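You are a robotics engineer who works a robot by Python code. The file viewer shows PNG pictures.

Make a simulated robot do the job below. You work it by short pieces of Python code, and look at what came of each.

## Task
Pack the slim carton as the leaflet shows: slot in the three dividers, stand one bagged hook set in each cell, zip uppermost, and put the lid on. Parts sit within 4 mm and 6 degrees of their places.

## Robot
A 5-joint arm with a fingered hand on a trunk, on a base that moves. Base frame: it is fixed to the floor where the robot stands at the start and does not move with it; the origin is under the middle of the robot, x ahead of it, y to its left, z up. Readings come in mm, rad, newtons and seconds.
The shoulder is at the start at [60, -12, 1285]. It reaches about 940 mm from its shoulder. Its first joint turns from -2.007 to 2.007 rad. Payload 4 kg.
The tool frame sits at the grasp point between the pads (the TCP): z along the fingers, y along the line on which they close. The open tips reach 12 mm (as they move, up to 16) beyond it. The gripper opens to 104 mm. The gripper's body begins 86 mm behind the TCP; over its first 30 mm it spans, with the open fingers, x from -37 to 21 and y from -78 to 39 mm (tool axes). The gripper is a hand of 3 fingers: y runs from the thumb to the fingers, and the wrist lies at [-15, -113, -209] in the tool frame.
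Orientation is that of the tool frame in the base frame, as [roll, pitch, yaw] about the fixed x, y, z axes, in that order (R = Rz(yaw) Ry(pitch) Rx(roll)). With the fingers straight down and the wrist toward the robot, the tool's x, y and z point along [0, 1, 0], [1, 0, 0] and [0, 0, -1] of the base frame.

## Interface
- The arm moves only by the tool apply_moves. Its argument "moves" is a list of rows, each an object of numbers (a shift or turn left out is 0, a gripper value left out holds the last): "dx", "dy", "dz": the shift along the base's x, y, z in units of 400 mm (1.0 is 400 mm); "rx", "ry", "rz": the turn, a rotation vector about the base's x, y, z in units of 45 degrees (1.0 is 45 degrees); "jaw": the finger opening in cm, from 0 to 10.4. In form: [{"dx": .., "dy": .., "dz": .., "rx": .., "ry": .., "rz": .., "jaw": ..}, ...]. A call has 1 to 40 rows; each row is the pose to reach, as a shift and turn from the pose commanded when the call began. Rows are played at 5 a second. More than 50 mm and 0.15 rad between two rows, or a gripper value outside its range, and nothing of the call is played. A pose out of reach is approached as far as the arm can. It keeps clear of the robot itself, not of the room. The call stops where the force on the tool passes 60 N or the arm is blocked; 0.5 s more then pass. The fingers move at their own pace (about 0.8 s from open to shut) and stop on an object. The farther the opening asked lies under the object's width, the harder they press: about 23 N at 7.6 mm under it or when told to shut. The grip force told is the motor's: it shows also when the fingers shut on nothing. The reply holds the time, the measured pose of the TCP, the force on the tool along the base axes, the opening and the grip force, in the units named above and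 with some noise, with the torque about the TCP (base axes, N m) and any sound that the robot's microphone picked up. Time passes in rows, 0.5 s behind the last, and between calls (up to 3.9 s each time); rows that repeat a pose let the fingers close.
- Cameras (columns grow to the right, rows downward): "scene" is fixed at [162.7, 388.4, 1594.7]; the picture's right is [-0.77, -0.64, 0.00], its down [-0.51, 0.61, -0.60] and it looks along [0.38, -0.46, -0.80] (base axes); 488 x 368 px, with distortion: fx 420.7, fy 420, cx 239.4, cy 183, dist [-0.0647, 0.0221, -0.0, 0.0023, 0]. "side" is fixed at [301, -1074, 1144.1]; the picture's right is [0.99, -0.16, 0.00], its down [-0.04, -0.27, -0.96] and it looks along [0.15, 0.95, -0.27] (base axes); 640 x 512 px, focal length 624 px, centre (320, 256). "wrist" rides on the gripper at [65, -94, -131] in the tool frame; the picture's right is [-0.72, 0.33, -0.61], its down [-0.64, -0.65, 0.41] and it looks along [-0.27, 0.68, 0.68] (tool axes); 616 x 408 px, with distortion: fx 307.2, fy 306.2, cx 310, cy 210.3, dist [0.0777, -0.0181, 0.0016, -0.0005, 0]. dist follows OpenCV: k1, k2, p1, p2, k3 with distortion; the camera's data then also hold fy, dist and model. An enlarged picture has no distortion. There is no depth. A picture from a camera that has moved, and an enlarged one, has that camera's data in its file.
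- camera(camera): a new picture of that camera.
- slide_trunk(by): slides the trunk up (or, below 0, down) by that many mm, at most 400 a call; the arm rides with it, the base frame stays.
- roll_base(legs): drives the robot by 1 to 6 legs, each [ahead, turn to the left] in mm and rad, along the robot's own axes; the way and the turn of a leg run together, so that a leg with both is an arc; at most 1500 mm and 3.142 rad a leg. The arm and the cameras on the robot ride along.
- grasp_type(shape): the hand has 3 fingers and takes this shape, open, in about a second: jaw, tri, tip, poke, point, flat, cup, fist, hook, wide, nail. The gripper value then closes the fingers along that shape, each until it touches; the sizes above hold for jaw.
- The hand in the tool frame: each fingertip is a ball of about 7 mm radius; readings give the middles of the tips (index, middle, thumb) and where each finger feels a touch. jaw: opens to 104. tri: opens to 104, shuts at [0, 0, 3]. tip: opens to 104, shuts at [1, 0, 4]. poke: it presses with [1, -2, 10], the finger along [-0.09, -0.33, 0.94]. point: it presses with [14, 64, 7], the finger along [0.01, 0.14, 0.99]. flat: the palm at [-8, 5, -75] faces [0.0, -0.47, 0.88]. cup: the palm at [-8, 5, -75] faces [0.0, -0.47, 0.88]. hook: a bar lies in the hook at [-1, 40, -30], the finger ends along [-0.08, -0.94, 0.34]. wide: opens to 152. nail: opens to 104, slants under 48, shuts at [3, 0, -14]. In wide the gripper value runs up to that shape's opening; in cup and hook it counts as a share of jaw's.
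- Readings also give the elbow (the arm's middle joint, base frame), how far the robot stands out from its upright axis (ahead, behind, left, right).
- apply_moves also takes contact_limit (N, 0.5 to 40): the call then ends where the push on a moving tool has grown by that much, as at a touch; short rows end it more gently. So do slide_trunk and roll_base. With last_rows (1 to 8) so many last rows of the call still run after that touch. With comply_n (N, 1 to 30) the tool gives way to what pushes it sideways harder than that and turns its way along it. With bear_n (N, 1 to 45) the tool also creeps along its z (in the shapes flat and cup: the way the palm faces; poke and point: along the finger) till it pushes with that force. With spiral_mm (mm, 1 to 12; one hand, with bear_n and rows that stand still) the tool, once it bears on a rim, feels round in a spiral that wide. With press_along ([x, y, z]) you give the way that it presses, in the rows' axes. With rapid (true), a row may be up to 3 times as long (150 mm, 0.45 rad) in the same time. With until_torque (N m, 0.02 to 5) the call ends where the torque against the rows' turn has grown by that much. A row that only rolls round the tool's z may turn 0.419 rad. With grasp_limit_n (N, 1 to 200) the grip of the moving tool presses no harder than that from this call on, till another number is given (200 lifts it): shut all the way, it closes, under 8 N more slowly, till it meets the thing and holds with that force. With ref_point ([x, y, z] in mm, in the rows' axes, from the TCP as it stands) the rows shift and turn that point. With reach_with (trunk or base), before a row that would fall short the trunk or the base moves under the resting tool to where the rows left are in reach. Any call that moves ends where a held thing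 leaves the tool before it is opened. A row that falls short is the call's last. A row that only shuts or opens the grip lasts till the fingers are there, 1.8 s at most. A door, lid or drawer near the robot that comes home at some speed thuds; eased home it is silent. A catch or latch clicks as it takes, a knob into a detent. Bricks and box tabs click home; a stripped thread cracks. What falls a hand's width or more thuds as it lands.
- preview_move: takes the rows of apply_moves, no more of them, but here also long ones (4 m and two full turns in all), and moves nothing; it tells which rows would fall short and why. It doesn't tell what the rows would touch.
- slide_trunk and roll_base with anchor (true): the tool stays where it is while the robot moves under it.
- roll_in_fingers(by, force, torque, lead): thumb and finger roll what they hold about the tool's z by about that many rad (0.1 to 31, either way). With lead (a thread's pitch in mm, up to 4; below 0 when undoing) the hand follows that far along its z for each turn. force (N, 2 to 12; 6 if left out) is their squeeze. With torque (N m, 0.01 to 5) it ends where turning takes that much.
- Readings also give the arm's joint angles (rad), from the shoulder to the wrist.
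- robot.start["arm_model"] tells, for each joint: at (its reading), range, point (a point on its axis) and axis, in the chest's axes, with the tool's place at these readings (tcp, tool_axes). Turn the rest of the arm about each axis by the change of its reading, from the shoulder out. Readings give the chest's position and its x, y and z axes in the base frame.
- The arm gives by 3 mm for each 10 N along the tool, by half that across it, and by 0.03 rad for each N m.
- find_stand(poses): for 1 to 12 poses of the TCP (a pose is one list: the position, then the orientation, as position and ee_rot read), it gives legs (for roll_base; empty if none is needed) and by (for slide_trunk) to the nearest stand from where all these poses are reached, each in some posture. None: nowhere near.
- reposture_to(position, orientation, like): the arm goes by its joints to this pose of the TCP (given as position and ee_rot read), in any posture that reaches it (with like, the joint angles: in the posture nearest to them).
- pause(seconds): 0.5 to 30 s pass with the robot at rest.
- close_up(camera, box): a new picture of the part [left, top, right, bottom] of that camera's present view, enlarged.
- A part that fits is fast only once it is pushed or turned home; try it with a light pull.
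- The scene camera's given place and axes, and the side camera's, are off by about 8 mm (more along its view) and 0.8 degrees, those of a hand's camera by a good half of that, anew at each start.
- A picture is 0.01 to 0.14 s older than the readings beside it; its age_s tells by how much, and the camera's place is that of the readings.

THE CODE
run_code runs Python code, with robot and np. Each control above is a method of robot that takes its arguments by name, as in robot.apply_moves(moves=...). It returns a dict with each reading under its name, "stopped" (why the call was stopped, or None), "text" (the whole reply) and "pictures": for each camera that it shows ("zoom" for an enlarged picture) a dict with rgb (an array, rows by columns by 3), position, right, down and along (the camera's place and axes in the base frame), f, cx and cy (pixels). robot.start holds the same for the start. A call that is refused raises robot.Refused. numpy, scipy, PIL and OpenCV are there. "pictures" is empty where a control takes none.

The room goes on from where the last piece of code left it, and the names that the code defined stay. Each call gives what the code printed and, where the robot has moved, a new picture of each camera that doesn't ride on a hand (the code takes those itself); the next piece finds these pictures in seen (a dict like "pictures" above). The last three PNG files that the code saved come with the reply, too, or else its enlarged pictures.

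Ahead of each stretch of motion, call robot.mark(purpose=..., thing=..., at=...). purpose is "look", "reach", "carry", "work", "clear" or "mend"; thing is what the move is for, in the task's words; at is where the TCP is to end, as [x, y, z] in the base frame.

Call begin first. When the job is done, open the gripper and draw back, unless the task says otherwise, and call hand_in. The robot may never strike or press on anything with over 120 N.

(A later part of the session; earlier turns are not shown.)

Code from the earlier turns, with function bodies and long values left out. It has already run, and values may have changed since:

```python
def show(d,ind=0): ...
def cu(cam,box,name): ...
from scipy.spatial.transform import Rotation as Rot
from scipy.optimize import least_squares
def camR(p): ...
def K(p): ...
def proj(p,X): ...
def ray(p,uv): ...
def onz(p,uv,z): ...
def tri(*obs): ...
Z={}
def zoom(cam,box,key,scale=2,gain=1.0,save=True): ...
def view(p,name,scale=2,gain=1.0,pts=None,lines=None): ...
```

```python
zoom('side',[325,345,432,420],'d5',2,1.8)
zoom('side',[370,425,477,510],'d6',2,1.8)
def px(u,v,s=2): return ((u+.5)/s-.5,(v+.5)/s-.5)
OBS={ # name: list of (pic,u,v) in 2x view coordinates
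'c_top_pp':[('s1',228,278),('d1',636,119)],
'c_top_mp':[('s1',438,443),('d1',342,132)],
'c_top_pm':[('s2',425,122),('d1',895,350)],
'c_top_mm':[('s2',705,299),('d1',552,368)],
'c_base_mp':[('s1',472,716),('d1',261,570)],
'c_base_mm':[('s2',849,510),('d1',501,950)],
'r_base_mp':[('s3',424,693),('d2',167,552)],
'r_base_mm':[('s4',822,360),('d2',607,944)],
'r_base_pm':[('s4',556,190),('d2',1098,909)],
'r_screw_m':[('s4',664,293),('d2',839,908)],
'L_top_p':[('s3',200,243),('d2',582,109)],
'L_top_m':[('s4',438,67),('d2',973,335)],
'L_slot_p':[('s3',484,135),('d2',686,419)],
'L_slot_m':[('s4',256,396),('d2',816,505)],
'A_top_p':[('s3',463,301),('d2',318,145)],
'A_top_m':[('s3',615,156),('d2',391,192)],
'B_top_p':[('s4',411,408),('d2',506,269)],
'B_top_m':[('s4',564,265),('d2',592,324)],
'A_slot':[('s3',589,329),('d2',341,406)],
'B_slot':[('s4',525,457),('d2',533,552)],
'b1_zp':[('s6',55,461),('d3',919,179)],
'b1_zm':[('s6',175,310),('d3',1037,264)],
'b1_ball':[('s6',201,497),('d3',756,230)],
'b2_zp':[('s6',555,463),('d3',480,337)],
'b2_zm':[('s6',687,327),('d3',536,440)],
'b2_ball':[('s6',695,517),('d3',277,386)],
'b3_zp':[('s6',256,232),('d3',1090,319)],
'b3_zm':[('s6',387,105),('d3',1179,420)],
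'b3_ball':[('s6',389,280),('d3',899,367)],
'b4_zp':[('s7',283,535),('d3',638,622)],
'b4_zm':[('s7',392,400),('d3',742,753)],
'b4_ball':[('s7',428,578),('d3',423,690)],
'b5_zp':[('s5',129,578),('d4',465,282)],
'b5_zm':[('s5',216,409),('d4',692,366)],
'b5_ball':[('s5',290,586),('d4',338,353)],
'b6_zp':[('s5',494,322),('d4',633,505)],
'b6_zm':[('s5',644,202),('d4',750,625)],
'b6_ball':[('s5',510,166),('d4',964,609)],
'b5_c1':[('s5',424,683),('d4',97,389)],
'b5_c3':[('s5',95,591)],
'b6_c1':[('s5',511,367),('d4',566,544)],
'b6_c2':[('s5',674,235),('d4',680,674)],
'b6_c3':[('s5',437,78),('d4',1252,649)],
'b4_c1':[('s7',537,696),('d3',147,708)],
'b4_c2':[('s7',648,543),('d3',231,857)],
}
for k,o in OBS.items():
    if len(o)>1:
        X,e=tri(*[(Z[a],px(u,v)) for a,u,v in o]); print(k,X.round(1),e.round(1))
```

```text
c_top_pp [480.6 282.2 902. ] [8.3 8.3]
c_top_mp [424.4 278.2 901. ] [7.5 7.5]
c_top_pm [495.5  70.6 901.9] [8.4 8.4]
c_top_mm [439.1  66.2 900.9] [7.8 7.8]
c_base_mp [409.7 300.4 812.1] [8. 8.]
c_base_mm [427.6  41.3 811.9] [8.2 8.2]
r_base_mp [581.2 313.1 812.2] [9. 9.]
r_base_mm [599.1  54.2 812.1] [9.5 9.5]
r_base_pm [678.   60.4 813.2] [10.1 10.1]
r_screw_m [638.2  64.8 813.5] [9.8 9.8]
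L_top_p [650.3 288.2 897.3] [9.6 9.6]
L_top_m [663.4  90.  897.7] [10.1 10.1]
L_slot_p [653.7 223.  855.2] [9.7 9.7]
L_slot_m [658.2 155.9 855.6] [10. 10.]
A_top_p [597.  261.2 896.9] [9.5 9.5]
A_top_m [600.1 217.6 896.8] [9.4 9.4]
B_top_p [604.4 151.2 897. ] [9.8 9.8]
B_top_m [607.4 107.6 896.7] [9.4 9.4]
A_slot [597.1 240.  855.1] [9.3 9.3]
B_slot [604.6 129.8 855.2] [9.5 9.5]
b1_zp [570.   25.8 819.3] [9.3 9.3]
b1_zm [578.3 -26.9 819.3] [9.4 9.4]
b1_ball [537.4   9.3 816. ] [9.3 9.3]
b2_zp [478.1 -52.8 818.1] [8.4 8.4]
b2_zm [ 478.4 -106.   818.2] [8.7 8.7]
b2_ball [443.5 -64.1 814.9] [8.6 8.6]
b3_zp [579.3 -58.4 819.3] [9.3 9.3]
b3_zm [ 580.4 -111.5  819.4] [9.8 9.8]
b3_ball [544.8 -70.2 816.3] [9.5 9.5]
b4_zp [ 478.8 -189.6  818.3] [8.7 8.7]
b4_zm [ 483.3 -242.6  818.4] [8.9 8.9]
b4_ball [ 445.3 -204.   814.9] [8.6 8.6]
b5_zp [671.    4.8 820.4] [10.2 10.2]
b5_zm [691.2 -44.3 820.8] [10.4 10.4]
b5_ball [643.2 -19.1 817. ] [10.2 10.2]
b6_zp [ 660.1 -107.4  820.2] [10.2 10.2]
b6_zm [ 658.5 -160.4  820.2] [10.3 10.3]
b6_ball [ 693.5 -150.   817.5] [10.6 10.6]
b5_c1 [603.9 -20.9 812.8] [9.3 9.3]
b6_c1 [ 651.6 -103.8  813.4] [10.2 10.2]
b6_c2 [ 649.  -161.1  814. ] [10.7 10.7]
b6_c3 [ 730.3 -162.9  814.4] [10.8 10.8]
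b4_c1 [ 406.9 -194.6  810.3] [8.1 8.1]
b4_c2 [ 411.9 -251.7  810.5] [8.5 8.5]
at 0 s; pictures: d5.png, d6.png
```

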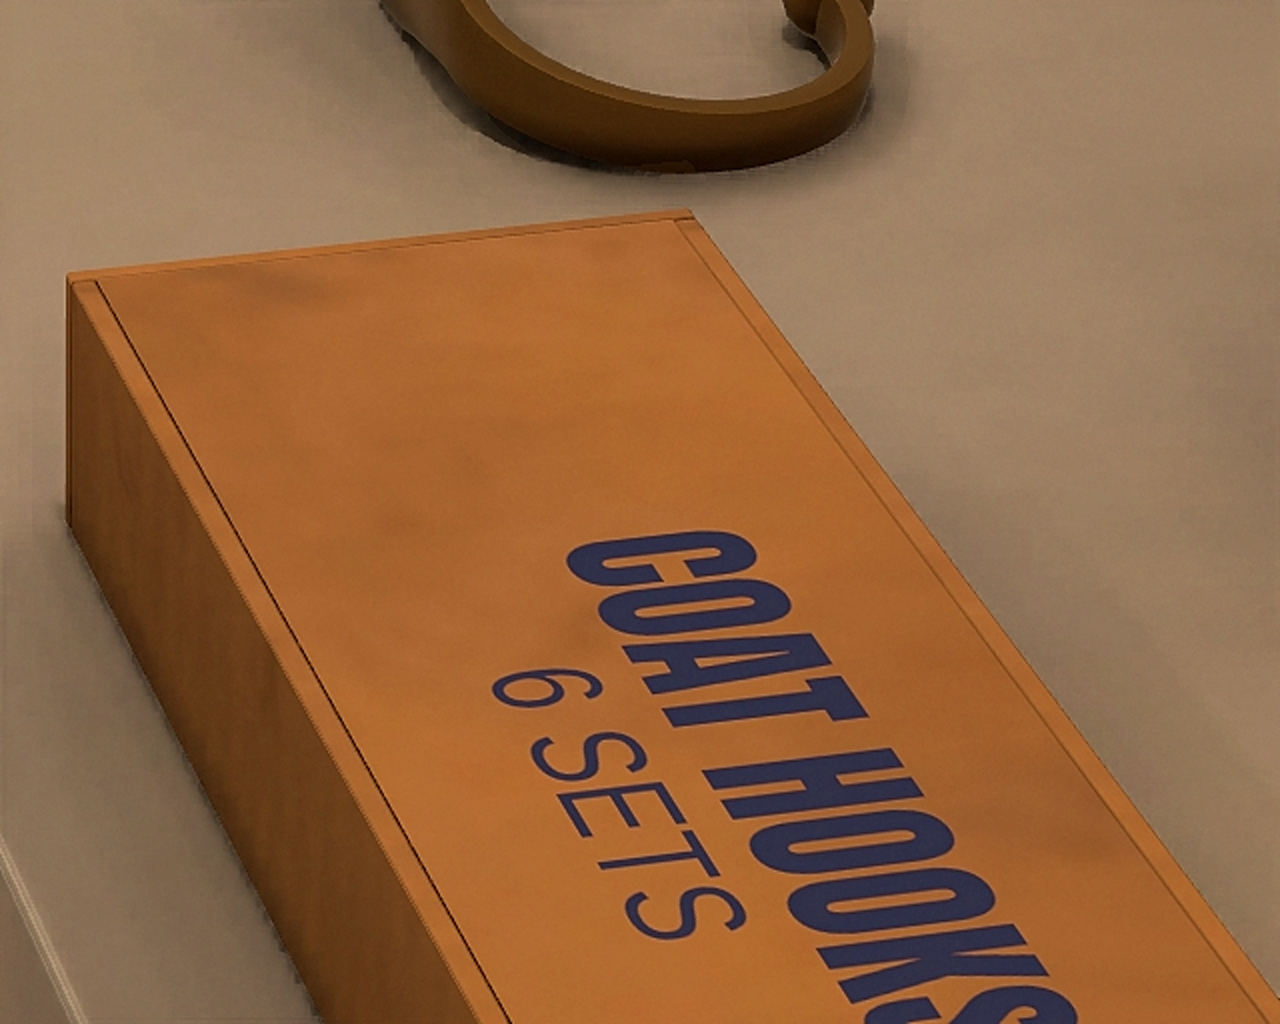

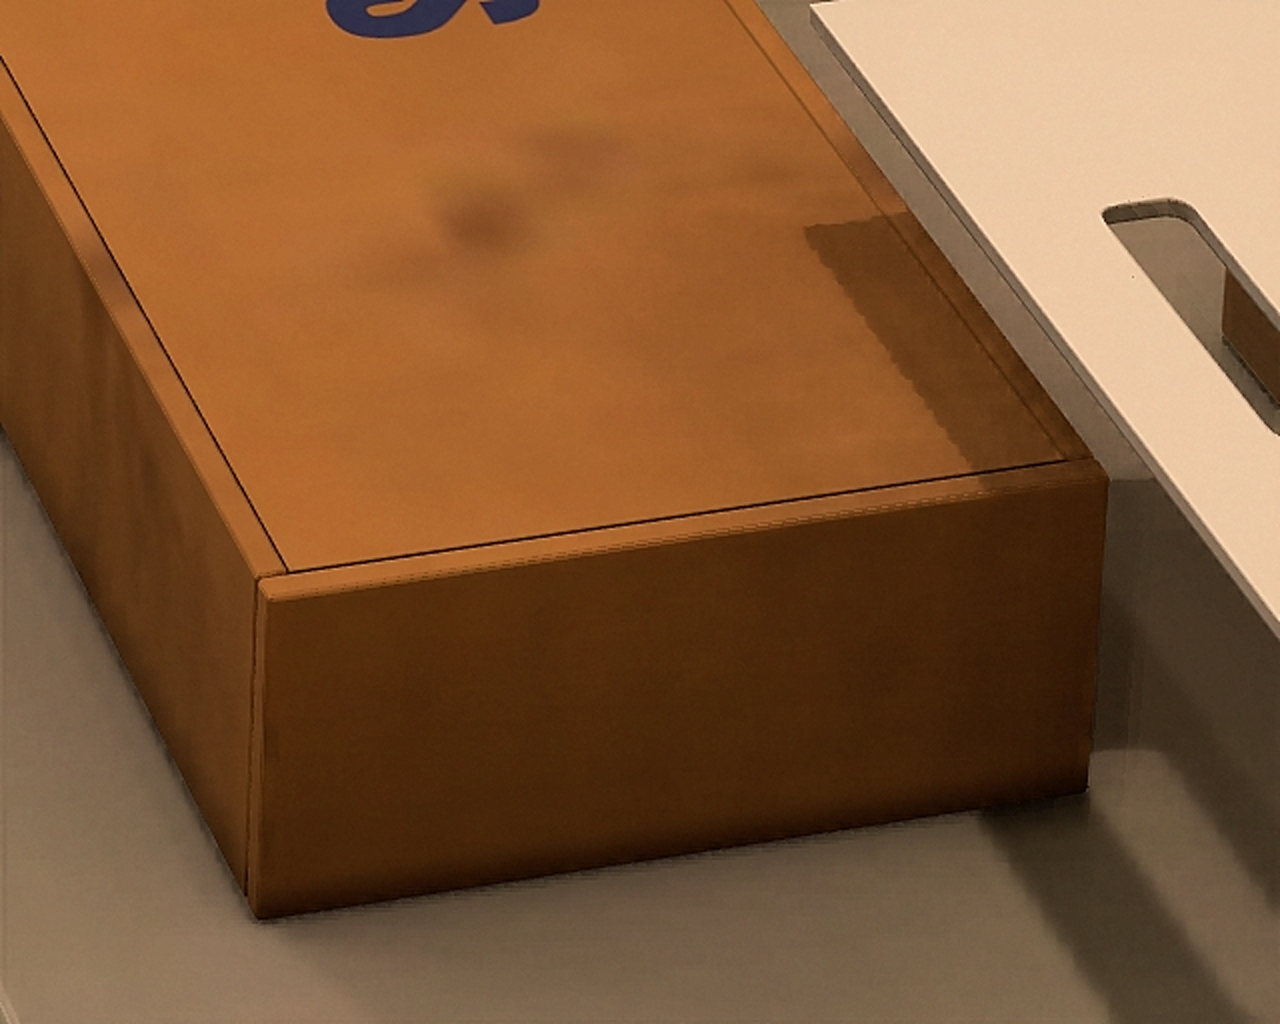

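```python
def Rof(r): return Rot.from_euler('xyz',r['ee_rot']).as_matrix()
def tips(r): return np.array(r['position'])+np.array(r['fingertips'])@Rof(r).T
r0=robot.start
print(tips(r0))
p=zoom('scene',[250,255,345,365],'h1',save=False);view(p,'h1',2,1.5,pts=tips(r0))
p=zoom('side',[150,310,290,410],'h2',save=False);view(p,'h2',2,2,pts=tips(r0))
view(robot.start['pictures']['wrist'],'w0',2,1.5,pts=tips(r0))
```

```text
[[383.044  30.493 662.277]
 [385.992  13.456 660.478]
 [319.09   28.789 564.583]]
at 0 s; pictures: h1.png, h2.png, w0.png
```

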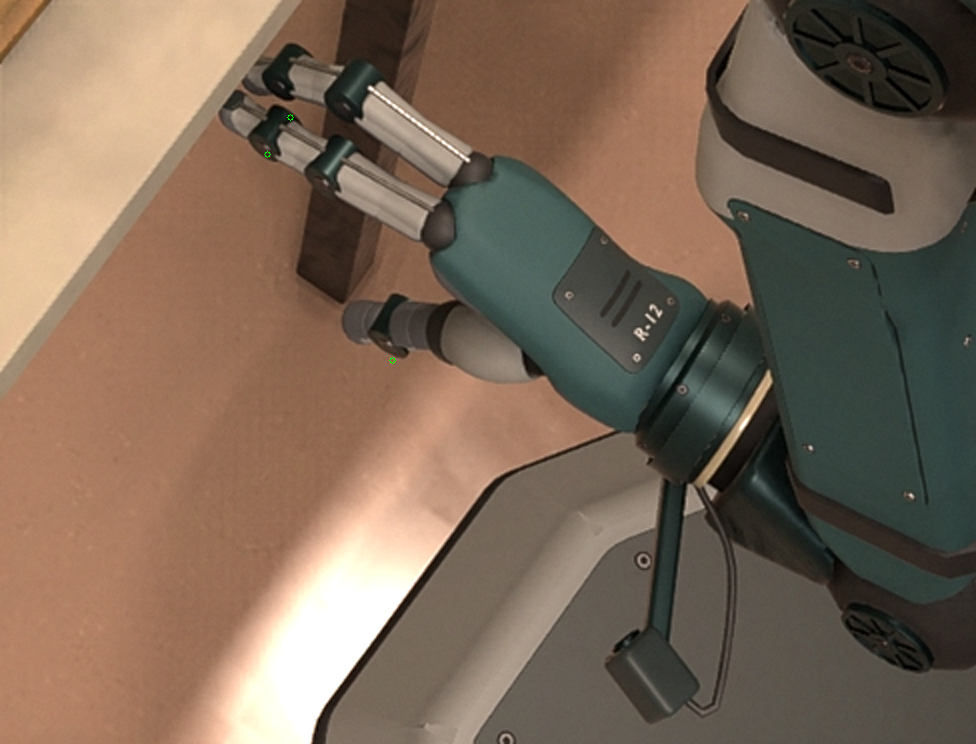

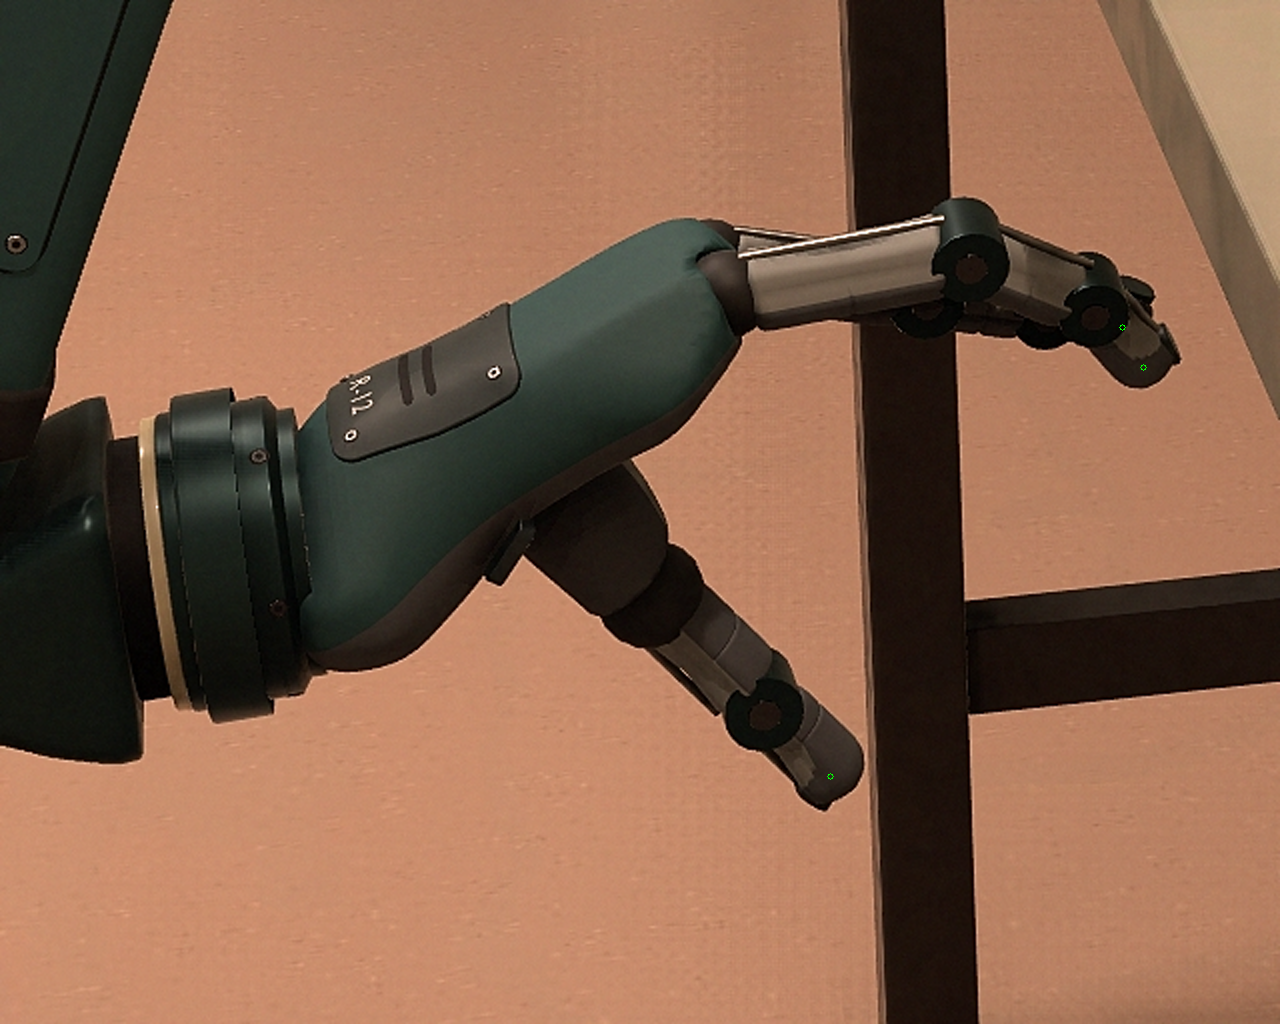

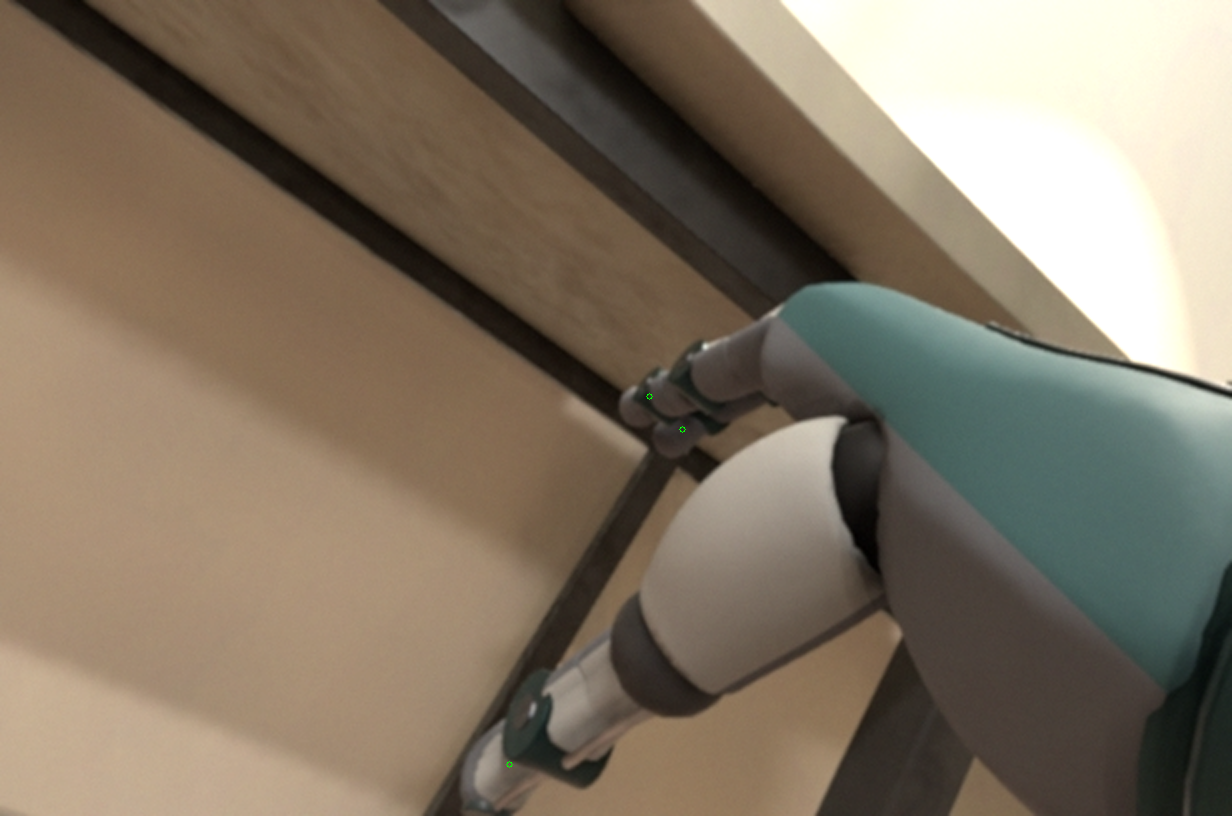

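```python
OBS.update({
'lid_top_mp':[('s8',398,617),('d5',67,274)],
'lid_top_pp':[('s8',182,522),('d5',690,210)],
'lid_bot_mp':[('s8',374,689),('d5',67,521)],
'lid_top_mm':[('s8',729,195),('d6',265,600)],
'lid_bot_mm':[('s8',704,262),('d6',258,918)],
'lid_top_pm':[('d6',1108,478)],
'lid_bot_pm':[('d6',1087,791)],
'lid_bot_pp':[('s8',163,591)],
'c_bot_mm':[('d1',501,990)],'c_bot_pm':[('d1',1012,952)],'c_base_pm':[('d1',1012,913)],
'c_base_pp':[('s1',183,487)],
'r_bot_mm':[('d2',607,974)],'r_bot_pm':[('d2',1098,939)],'r_base_pp':[('s3',177,496)],
})
OBS.pop('b5_c3',None)
T=tips(r0)
KNOWN=[(T[0],'h1',236,116,1.5),(T[2],'h1',361,322,1.5),(T[1],'h2',1137,360,1.5),(T[2],'h2',833,769,1.5),
       (T[0],'w0',639,406,1.5),(T[1],'w0',675,436,1.5),(T[2],'w0',492,772,2.0)]
Z['w0']=dict(robot.start['pictures']['wrist'],Rt=Rof(r0),pt=np.array(r0['position']))
def camtype(p):
    if 'Rt' in p: return 'wrist'
    return 'scene' if abs(p['position'][2]-1594.7)<1 else 'side'
CAL={'scene':np.zeros(6),'side':np.zeros(6),'wrist':np.zeros(6)}
def corr(p,cal=None):
    c=(cal or CAL)[camtype(p)]; R=camR(p)
    q=dict(p); q['position']=np.array(p['position'])+R.T@c[:3]
    R2=Rot.from_rotvec(c[3:]).as_matrix()@R
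    q['right'],q['down'],q['along']=R2; return q
def fproj(p,X):
    c=camR(p)@(X-p['position']); x,y=c[0]/c[2],c[1]/c[2]
    if 'dist' in p:
        k1,k2,p1,p2,k3=p['dist']; r2=x*x+y*y; g=1+k1*r2+k2*r2*r2
        x,y=x*g+2*p1*x*y+p2*(r2+2*x*x), y*g+p1*(r2+2*y*y)+2*p2*x*y
    return np.array([p['f']*x+p['cx'],p.get('fy',p['f'])*y+p['cy']]),c[2]
LEVEL=[['c_top_pp','c_top_mp','c_top_pm','c_top_mm'],
 ['c_base_mp','c_base_mm','c_base_pm','c_base_pp'],['r_base_mp','r_base_mm','r_base_pm','r_base_pp'],
 ['L_top_p','L_top_m','A_top_p','A_top_m','B_top_p','B_top_m'],
 [f'b{i}_z{s}' for i in range(1,7) for s in 'pm'],[f'b{i}_ball' for i in range(1,7)],
 ['lid_top_mp','lid_top_pp','lid_top_mm','lid_top_pm'],
 ['lid_bot_mp','lid_bot_mm','lid_bot_pm','lid_bot_pp','c_bot_mm','c_bot_pm','r_bot_mm','r_bot_pm']]
VERT=[('lid_top_mp','lid_bot_mp'),('lid_top_mm','lid_bot_mm'),('lid_top_pm','lid_bot_pm'),('lid_top_pp','lid_bot_pp'),('c_bot_mm','c_base_mm'),('r_bot_mm','r_base_mm'),('r_bot_pm','r_base_pm'),('c_bot_pm','c_base_pm')]
PT={}
EXTRA=[]
def bundle(verbose=True):
    global CAL
    names=list(OBS)
    for k in names:
        if k not in PT:
            o=OBS[k]
            PT[k]=tri(*[(corr(Z[a]),px(u,v)) for a,u,v in o])[0] if len(o)>1 else onz(corr(Z[o[0][0]]),px(*o[0][1:]),815)
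    x0=np.concatenate([CAL['scene'],CAL['side'],CAL['wrist']]+[PT[k] for k in names])
    def unpack(x): return {'scene':x[:6],'side':x[6:12],'wrist':x[12:18]},{k:x[18+3*i:21+3*i] for i,k in enumerate(names)}
    def res(x,lab=None):
        cal,P=unpack(x); C={}
        def cam(a):
            if a not in C: C[a]=corr(Z[a],cal)
            return C[a]
        r=[]
        for c,s in (('scene',1),('side',1),('wrist',.55)):
            r+=list(cal[c]/(s*np.array([5,5,8,.009,.009,.009])))
        for k in names:
            for a,u,v in OBS[k]:
                uv,d=fproj(cam(a),P[k]); e=(uv-px(u,v))*d/Z[a]['f']
                r+=list(e/(0.7 if 'Rt' in Z[a] else 0.35))
                if lab is not None and np.linalg.norm(e)>0.8: lab.append((k,a,e.round(1)))
        for X,a,u,v,s in KNOWN:
            uv,d=fproj(cam(a),X); e=(uv-px(u,v))*d/Z[a]['f']; r+=list(e/s)
            if lab is not None: lab.append(('known',a,e.round(1)))
        for g in LEVEL:
            z=np.array([P[k][2] for k in g]); r+=list((z-z.mean())/0.2)
        for a,b in VERT: r+=list((P[a]-P[b])[:2]/0.3)
        for f in EXTRA: r+=list(f(P))
        return np.array(r)
    s=least_squares(res,x0,x_scale=np.array([1,1,1,.001,.001,.001]*3+[1]*(3*len(names))),loss='soft_l1',f_scale=2)
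    cal,P=unpack(s.x); CAL={k:v.copy() for k,v in cal.items()}; PT.update({k:v.copy() for k,v in P.items()})
    lab=[];res(s.x,lab)
    if verbose:
        print('cost',s.cost,{k:(v[:3].round(1),np.degrees(v[3:]).round(2)) for k,v in CAL.items()})
        for l in lab: print(l)
bundle()
for k in PT: print(k,PT[k].round(1))
```

```text
cost 24.868644219580396 {'scene': (array([0.3, 6.7, 7.1]), array([ 0.48, -0.55,  0.32])), 'side': (array([ 0.1, -4.6, -5.6]), array([ 0.25, -0.05, -0.12])), 'wrist': (array([ 2.6, -2.1, -0.7]), array([-0.09, -0.07,  0.03]))}
('known', 'h1', array([ 0.5, -0.1]))
('known', 'h1', array([-0.1,  0.6]))
('known', 'h2', array([0.9, 0.2]))
('known', 'h2', array([-0.4, -0.3]))
('known', 'w0', array([ 0.7, -0.8]))
('known', 'w0', array([-0.4, -0.1]))
('known', 'w0', array([0.8, 0.5]))
c_top_pp [474.8 282.6 897.4]
c_top_mp [418.5 279.1 897.4]
c_top_pm [489.5  72.6 897.4]
c_top_mm [433.1  68.8 897.3]
c_base_mp [403.3 301.1 808.1]
c_base_mm [421.   43.9 808. ]
r_base_mp [574.8 312.7 806.2]
r_base_mm [592.7  55.1 806.1]
r_base_pm [671.8  60.5 806.2]
r_screw_m [631.9  65.2 807. ]
L_top_p [644.4 287.5 890.8]
L_top_m [657.7  90.1 890.8]
L_slot_p [647.6 222.7 848.5]
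L_slot_m [652.2 155.8 848.9]
A_top_p [591.2 261.  890.8]
A_top_m [594.2 217.6 890.8]
B_top_p [598.6 151.6 890.8]
B_top_m [601.5 108.2 890.8]
A_slot [590.9 239.9 849. ]
B_slot [598.5 130.3 849.1]
b1_zp [563.6  27.1 813.5]
b1_zm [572.  -25.4 813.4]
b1_ball [531.   11.  810.5]
b2_zp [471.6 -50.  813.4]
b2_zm [ 471.9 -103.   813.4]
b2_ball [436.9 -60.9 810.5]
b3_zp [573.  -56.9 813.4]
b3_zm [ 574.1 -109.8  813.5]
b3_ball [538.5 -68.2 810.6]
b4_zp [ 472.4 -186.2  813.4]
b4_zm [ 477.  -239.   813.4]
b4_ball [ 438.8 -200.1  810.5]
b5_zp [664.8   5.2 813.5]
b5_zm [685.1 -44.  813.5]
b5_ball [637.  -18.4 810.5]
b6_zp [ 653.9 -106.7  813.4]
b6_zm [ 652.4 -159.6  813.4]
b6_ball [ 687.4 -149.5  810.4]
b5_c1 [597.6 -19.8 806.6]
b6_c1 [ 645.5 -102.9  806.6]
b6_c2 [ 642.9 -160.1  807.2]
b6_c3 [ 724.3 -162.8  806.9]
b4_c1 [ 400.2 -190.2  806.2]
b4_c2 [ 405.3 -247.1  806.1]
lid_top_mp [ 416.2 -423.9  827.5]
lid_top_pp [ 479.7 -418.8  827.3]
lid_bot_mp [ 416.2 -423.9  801.3]
lid_top_mm [ 430.8 -641.1  827.3]
lid_bot_mm [ 430.8 -641.4  801.5]
lid_top_pm [ 494.2 -637.   827.4]
lid_bot_pm [ 494.2 -637.1  801.4]
lid_bot_pp [ 479.7 -418.8  801.4]
c_bot_mm [420.9  43.9 801.3]
c_bot_pm [505.3  50.3 801.4]
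c_base_pm [505.3  50.3 808.1]
c_base_pp [487.  307.3 808.1]
r_bot_mm [592.8  55.  801.4]
r_bot_pm [671.9  60.5 801.4]
r_base_pp [654.1 318.5 806.2]
at 0 s; pictures: none, as the robot has not moved
```

```python
for c in ('scene','side'):
    Z[c]=robot.camera(camera=c)['pictures'][c]
view(Z['scene'],'a',3,1.3); view(Z['side'],'b',2,1.8)
zoom('side',[0,330,330,512],'d7',2,2.0)
```

```text
at 0 s; pictures: a.png, b.png, d7.png
```

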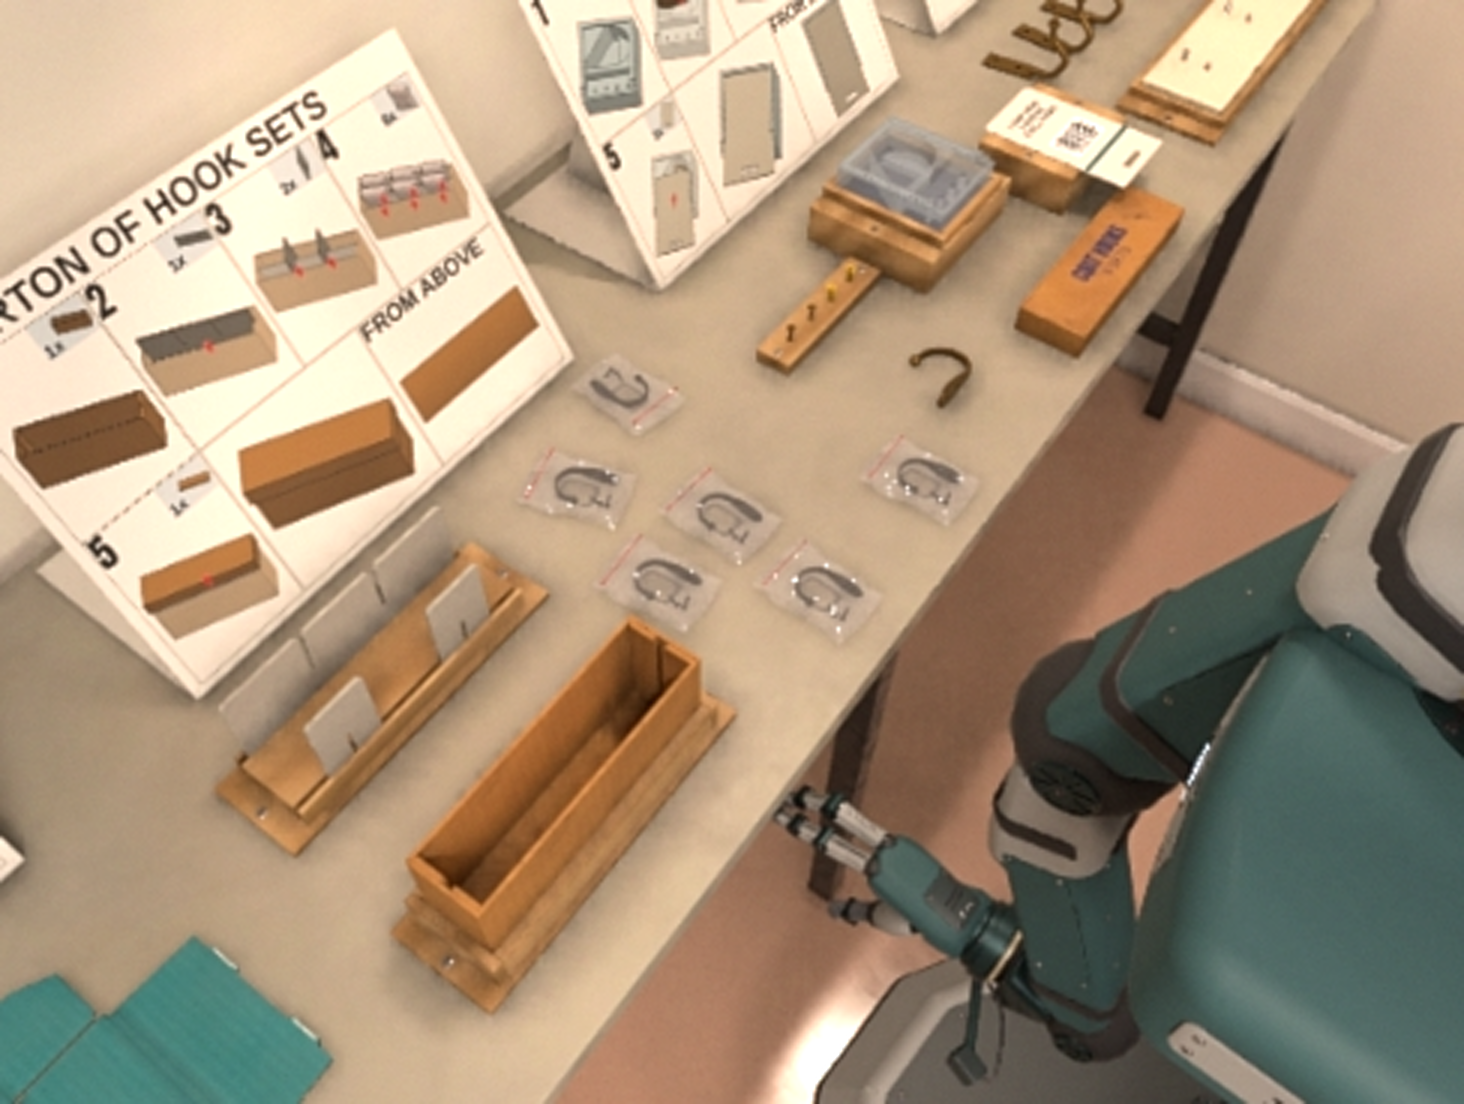

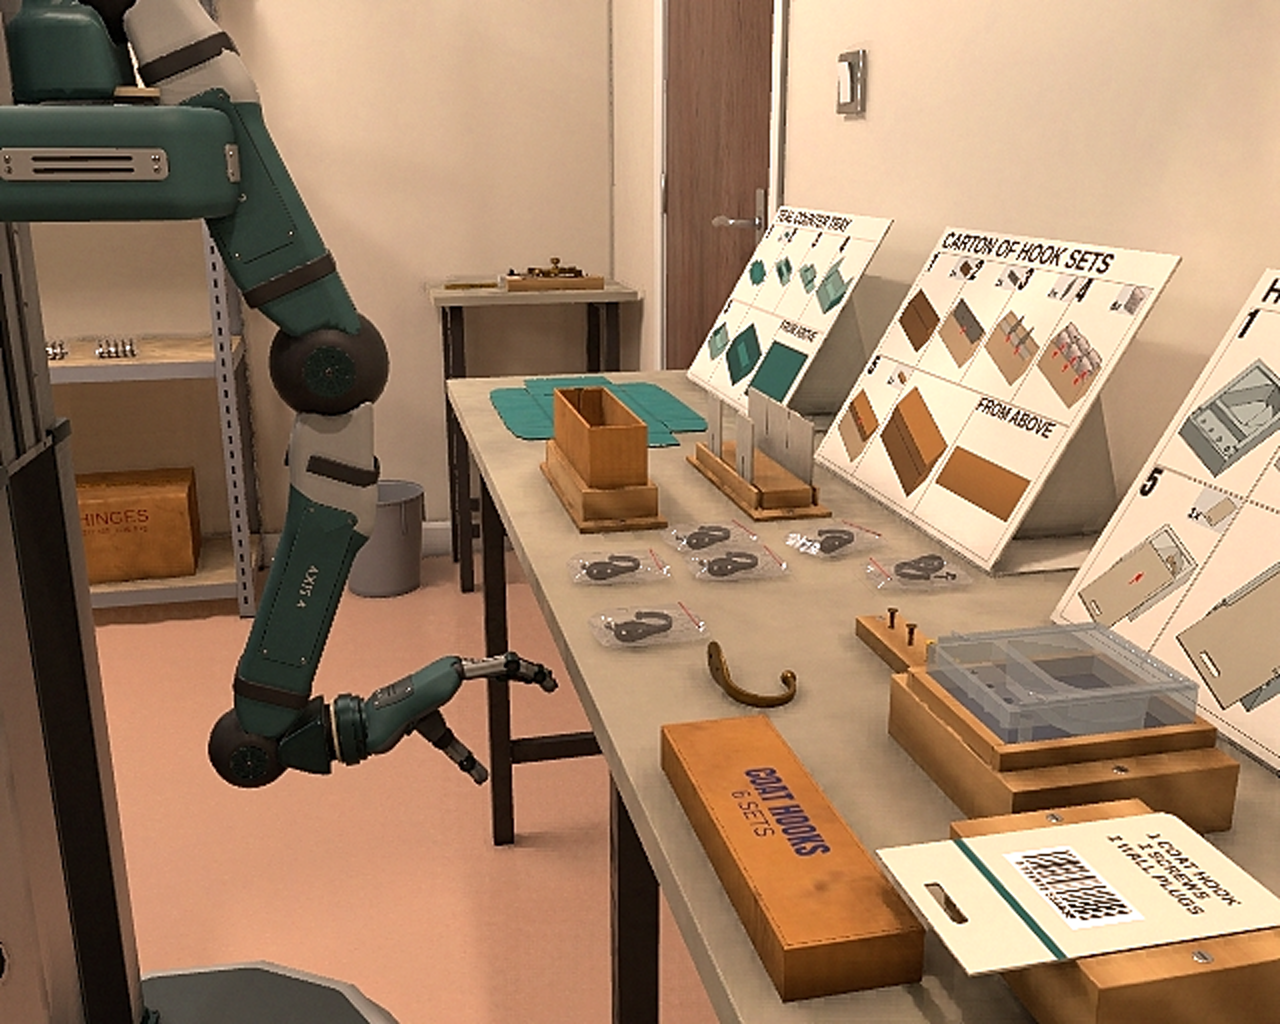

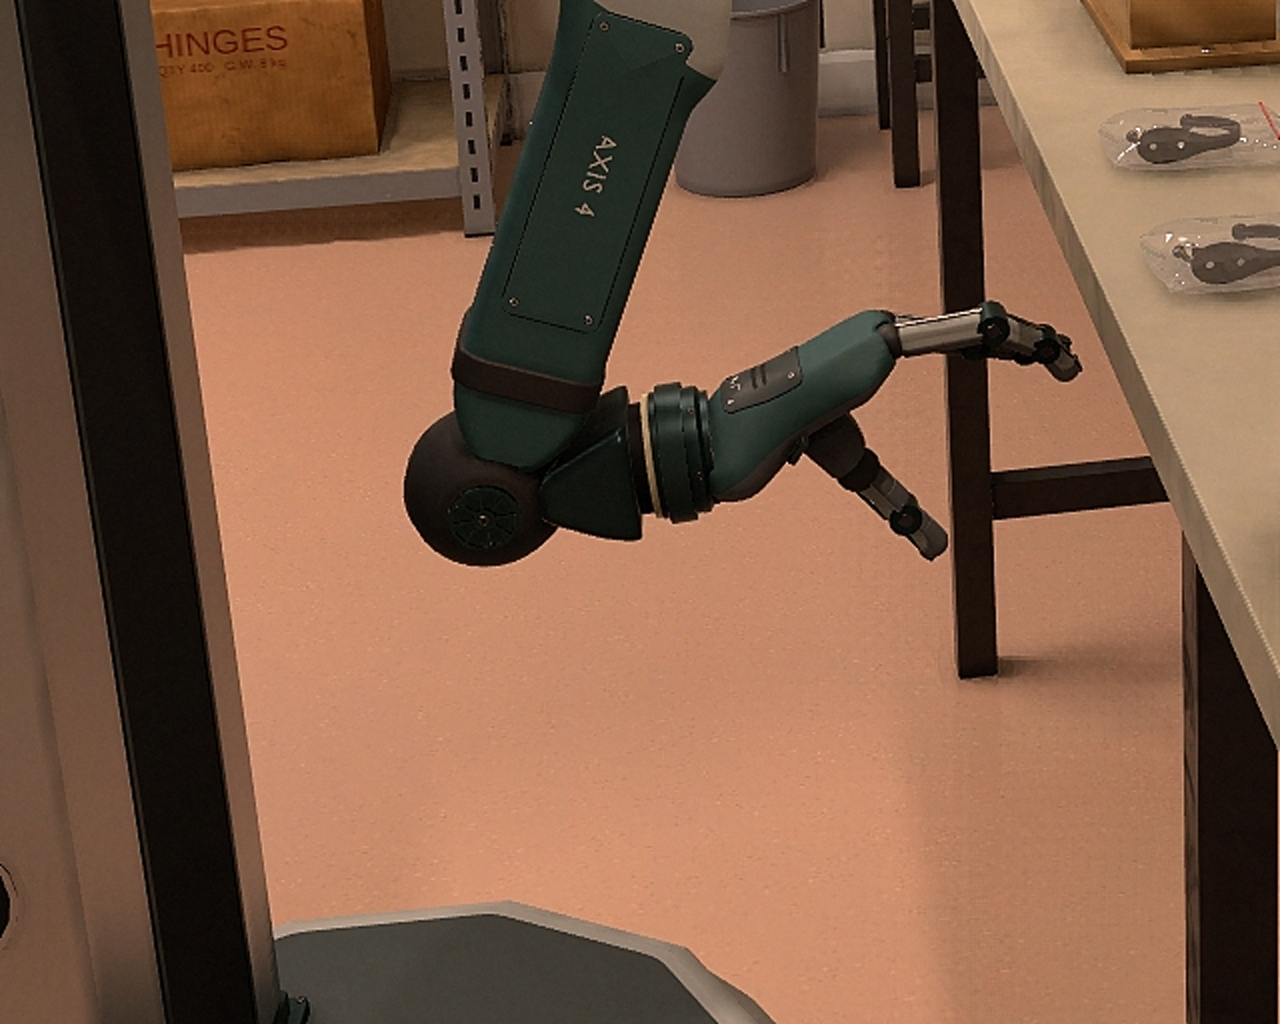

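```python
S=corr(Z['scene']);D=corr(Z['side']);D7=corr(Z['d7']);H1=corr(Z['h1'])
print('mid leg',onz(H1,px(297,270),0),onz(H1,px(343,303),0),onz(H1,px(375,262),0))
print('right leg',onz(S,px(1145,412,3),0),onz(S,px(1162,420,3),0))
print('left leg',onz(D7,px(958,678),0),onz(D7,px(998,675),0))
print('wall',onz(S,px(1200,405,3),0),onz(S,px(1340,475,3),0))
print('edge',onz(S,px(545,1100,3),801),onz(S,px(900,632,3),801),onz(S,px(1290,110,3),801),onz(D,px(447,381),801))
print('shelf',onz(D7,px(480,236),0),'bin',onz(D7,px(745,196),0))
print('leaflet', tri((S,px(572,357,3)),(D,px(990,568))),tri((S,px(392,29,3)),(D,px(1178,254))),tri((S,px(197,697,3)),(D,px(816,459))))
print('leaflet2',tri((S,px(657,288,3)),(D,px(1052,617))))
print('hook',tri((S,px(915,359,3)),(D,px(789,677))),tri((S,px(943,403,3)),(D,px(714,648))))
print('screwblock',tri((S,px(757,353,3)),(D,px(888,615))), onz(S,px(782,366,3),817))
print('blister',onz(S,px(925,292,3),801),onz(S,px(809,235,3),801),tri((S,px(1127,190,3)),(D,px(877,851))))
for z in (150,200,250,300):
    print(z,[onz(H1,px(*uv),z).round() for uv in ((620,432),(495,478),(320,715))],[onz(D7,px(*uv),z).round() for uv in ((505,902),(685,948))])
# column and chest, in the plane y = robot y +-
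def ony(p,uv,y):
    o,v=ray(p,uv); return o+v*(y-o[1])/v[1]
print('column',[ony(D,px(*uv),-15-70).round() for uv in ((20,230),(45,425),(70,425),(130,1000))],[ony(D,px(*uv),-15+70).round() for uv in ((30,230),(70,425),(140,1000))])
print('chest',[ony(D,px(*uv),-15-130).round() for uv in ((238,130),(238,205),(200,217),(200,106))])
print('chest scene',[onz(S,px(*uv,3),1170).round() for uv in ((1300,640),(1150,930),(1160,1030),(1230,1100))])
```

```text
mid leg [ 454.36  -172.449    0.   ] [ 421.451 -173.828    0.   ] [ 421.893 -206.083    0.   ]
right leg [  524.322 -1217.046     0.   ] [  492.946 -1219.58      0.   ]
left leg [348.293 842.393   0.   ] [383.658 841.724   0.   ]
wall [  458.809 -1294.848     0.   ] [  204.734 -1304.673     0.   ]
edge [345.036 316.058 801.   ] [373.875 -88.428 801.   ] [ 432.226 -905.385  801.   ] [304.029 891.797 801.   ]
shelf [-225.562 2040.274    0.   ] bin [ 114.512 2140.221    0.   ]
leaflet (array([ 749.774, -133.006,  808.845]), array([0.25, 0.25])) (array([ 896.503, -121.43 , 1067.356]), array([0.254, 0.254])) (array([722.468, 282.398, 805.183]), array([0.401, 0.401]))
leaflet2 (array([ 750.734, -245.757,  808.059]), array([1.19, 1.19]))
hook (array([ 522.025, -323.236,  807.768]), array([0.703, 0.703])) (array([ 474.506, -289.038,  816.627]), array([2.526, 2.526]))
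screwblock (array([ 625.013, -234.42 ,  813.756]), array([2.381, 2.381])) [ 599.925 -234.699  817.   ]
blister [ 567.8   -407.189  801.   ] [ 696.901 -401.696  801.   ] (array([ 481.307, -604.144,  846.504]), array([1.659, 1.659]))
150 [array([ 246., -158.,  150.]), array([282., -97., 150.]), array([282.,  52., 150.])] [array([ 33., 361., 150.]), array([154., 294., 150.])]
200 [array([ 243., -139.,  200.]), array([278., -80., 200.]), array([277.,  64., 200.])] [array([ 46., 289., 200.]), array([161., 225., 200.])]
250 [array([ 240., -120.,  250.]), array([273., -63., 250.]), array([273.,  76., 250.])] [array([ 60., 217., 250.]), array([168., 156., 250.])]
300 [array([ 237., -100.,  300.]), array([269., -46., 300.]), array([269.,  88., 300.])] [array([ 73., 145., 300.]), array([176.,  88., 300.])]
column [array([  -1.,  -85., 1095.]), array([ -2., -85., 949.]), array([ 16., -85., 949.]), array([  3., -85., 434.])] [array([ -36.,   55., 1087.]), array([-24.,  55., 920.]), array([-30.,  55., 331.])]
chest [array([ 168., -145., 1164.]), array([ 163., -145., 1113.]), array([ 137., -145., 1105.]), array([ 144., -145., 1179.])]
chest scene [array([ 150.,   37., 1170.]), array([ 140.,  180., 1170.]), array([ 121.,  208., 1170.]), array([  93.,  213., 1170.])]
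at 0 s; pictures: none, as the robot has not moved
```

```python
AM=robot.start['arm_model']
TA=np.array(AM['tool_axes']).T; u,_,vt=np.linalg.svd(TA); TA=u@vt
A_T=TA.T@np.array(AM['axis'][6]);A_T/=np.linalg.norm(A_T)
W_T=TA.T@(np.array(AM['point'][5])-AM['tcp'])
q0=np.array(AM['at'])
def Rz(a): return Rot.from_rotvec([0,0,a]).as_matrix()
def Ry(a): return Rot.from_rotvec([0,a,0]).as_matrix()
def Rx(a): return Rot.from_rotvec([a,0,0]).as_matrix()
e=Rz(q0[0])@(np.array(AM['point'][3])-AM['point'][1]); f=Rz(q0[0])@(np.array(AM['point'][5])-AM['point'][3])
L1=np.hypot(e[0],e[2]);L2=np.hypot(f[0],f[2]);O1=np.arctan2(e[0],e[2])-q0[1];O2=np.arctan2(f[0],f[2])%(2*np.pi)-q0[1]-q0[3]
R00=(Rz(-q0[0])@Ry(q0[1]+q0[3]+q0[5])@Rz(q0[6])).T@TA
print(A_T,W_T,L1,L2,O1,O2,R00@A_T)
A_T=R00.T@np.array([0,0,1.])
# stand = (Sx,Sy,Sz,heading)
def stand(r):
    c=np.array(r['chest_position']) if 'chest_position' in r else np.array(r['chest position']); ax=np.array(r.get('chest axes',r.get('chest_axes')))
    s=c+60*ax[0]; return np.array([s[0],s[1],s[2],np.arctan2(ax[0][1],ax[0][0])])
def wrap(a): return (a+np.pi)%(2*np.pi)-np.pi
def cyl(st,p,R):
    "azimuth, wrist radius, wrist z, pitch, roll, out-of-plane angle"
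    W=p+R@W_T; d=W[:2]-st[:2]; psi=np.arctan2(d[1],d[0]); a=Rz(-psi)@R@A_T
    beta=np.arctan2(a[0],a[2])%(2*np.pi)
    M=(Rz(psi)@Ry(beta)).T@R@R00.T; rho=np.arctan2(M[1,0]-M[0,1],M[0,0]+M[1,1])
    return np.array([psi,np.hypot(*d),W[2],beta,rho]),np.arcsin(a[1])
def uncyl(st,c):
    R=Rz(c[0])@Ry(c[3])@Rz(c[4])@R00; W=np.array([st[0]+c[1]*np.cos(c[0]),st[1]+c[1]*np.sin(c[0]),c[2]])
    return W-R@W_T,R
def joints(st,c):
    r,h=c[1],c[2]-st[2]; d=np.hypot(r,h); k=(d*d-L1*L1-L2*L2)/(2*L1*L2)
    if abs(k)>1: return None
    el=np.arccos(k); a1=np.arctan2(r,h)-np.arctan2(L2*np.sin(el),L1+L2*np.cos(el))
    q2=a1-O1; q4=a1+el-O2-q2
    return np.array([wrap(st[3]-c[0]),q2,q4,c[3]-q2-q4,c[4]])
def fit(st,p,R,axis=None,ref=None):
    "nearest feasible pose: turn about 'axis' (default: least turn) through ref (default TCP)"
    p=np.array(p,float); ref=p.copy() if ref is None else np.array(ref,float); tot=0
    for i in range(8):
        c,g=cyl(st,p,R)
        if abs(g)<1e-6: break
        def turned(v):
            Q=Rot.from_rotvec(v).as_matrix(); return ref+Q@(p-ref),Q@R
        J=np.array([(cyl(st,*turned(1e-4*v))[1]-g)/1e-4 for v in np.eye(3)])
        d=J/np.linalg.norm(J) if axis is None else np.array(axis,float)/np.linalg.norm(axis)
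        t=-g/(J@d); p,R=turned(t*d); tot+=t
    return p,R,tot
print(list(robot.start.keys()))
st0=stand(r0);c,g=cyl(st0,np.array(r0['position']),Rof(r0));print(st0,c,g,joints(st0,c))
r=robot.camera(camera='side');print({k:v for k,v in r.items() if k!='pictures'})
print(robot.preview_move(moves=[{'dx':-0.05}]))
```

```text
[-0.     0.602  0.799] [ -15.102 -113.493 -209.238] 341.49782895474203 356.5512973973915 0.1096808028884726 -0.10491087155552559 [-0.  0.  1.]
['stopped', 'text', 'time', 'position', 'ee_rot', 'force', 'wrist_torque', 'opening', 'finger_force', 'shape', 'fingertips', 'joint angles', 'elbow', 'trunk travel left (down, up)', 'robot x, y, heading', 'stands out', 'chest position', 'chest axes', 'pictures', 'arm_model']
[  60.5    -12.388 1286.3      0.   ] [  0.091  53.841 631.191   1.499   0.094] -0.025005910013779727 [-0.091  2.599  0.901 -2.002  0.094]
{'stopped': None, 'text': 'taken', 'taken': ''}
{'stopped': None, 'text': 'would fall short: row 1 (row 1: joint 4 at its end (1 is at the shoulder); short by 17.0 mm and 0.0 rad; no clear posture reaches the last pose from here; with reach_with the robot looks for a place from which the rows are in reach)\nfingertips at the last pose, as now bent (base frame): [[363.0, 31.0, 663.0], [366.0, 14.0, 662.0], [299.0, 29.0, 565.0]]', 'would fall short': 'row 1 (row 1: joint 4 at its end (1 is at the shoulder); short by 17.0 mm and 0.0 rad; no clear posture reaches the last pose from here; with reach_with the robot looks for a place from which the rows are in reach)', 'fingertips at the last pose, as now bent (base frame)': [[363.0, 31.0, 663.0], [366.0, 14.0, 662.0], [299.0, 29.0, 565.0]], 'pictures': {}}
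at 0 s; pictures: scene, side
```

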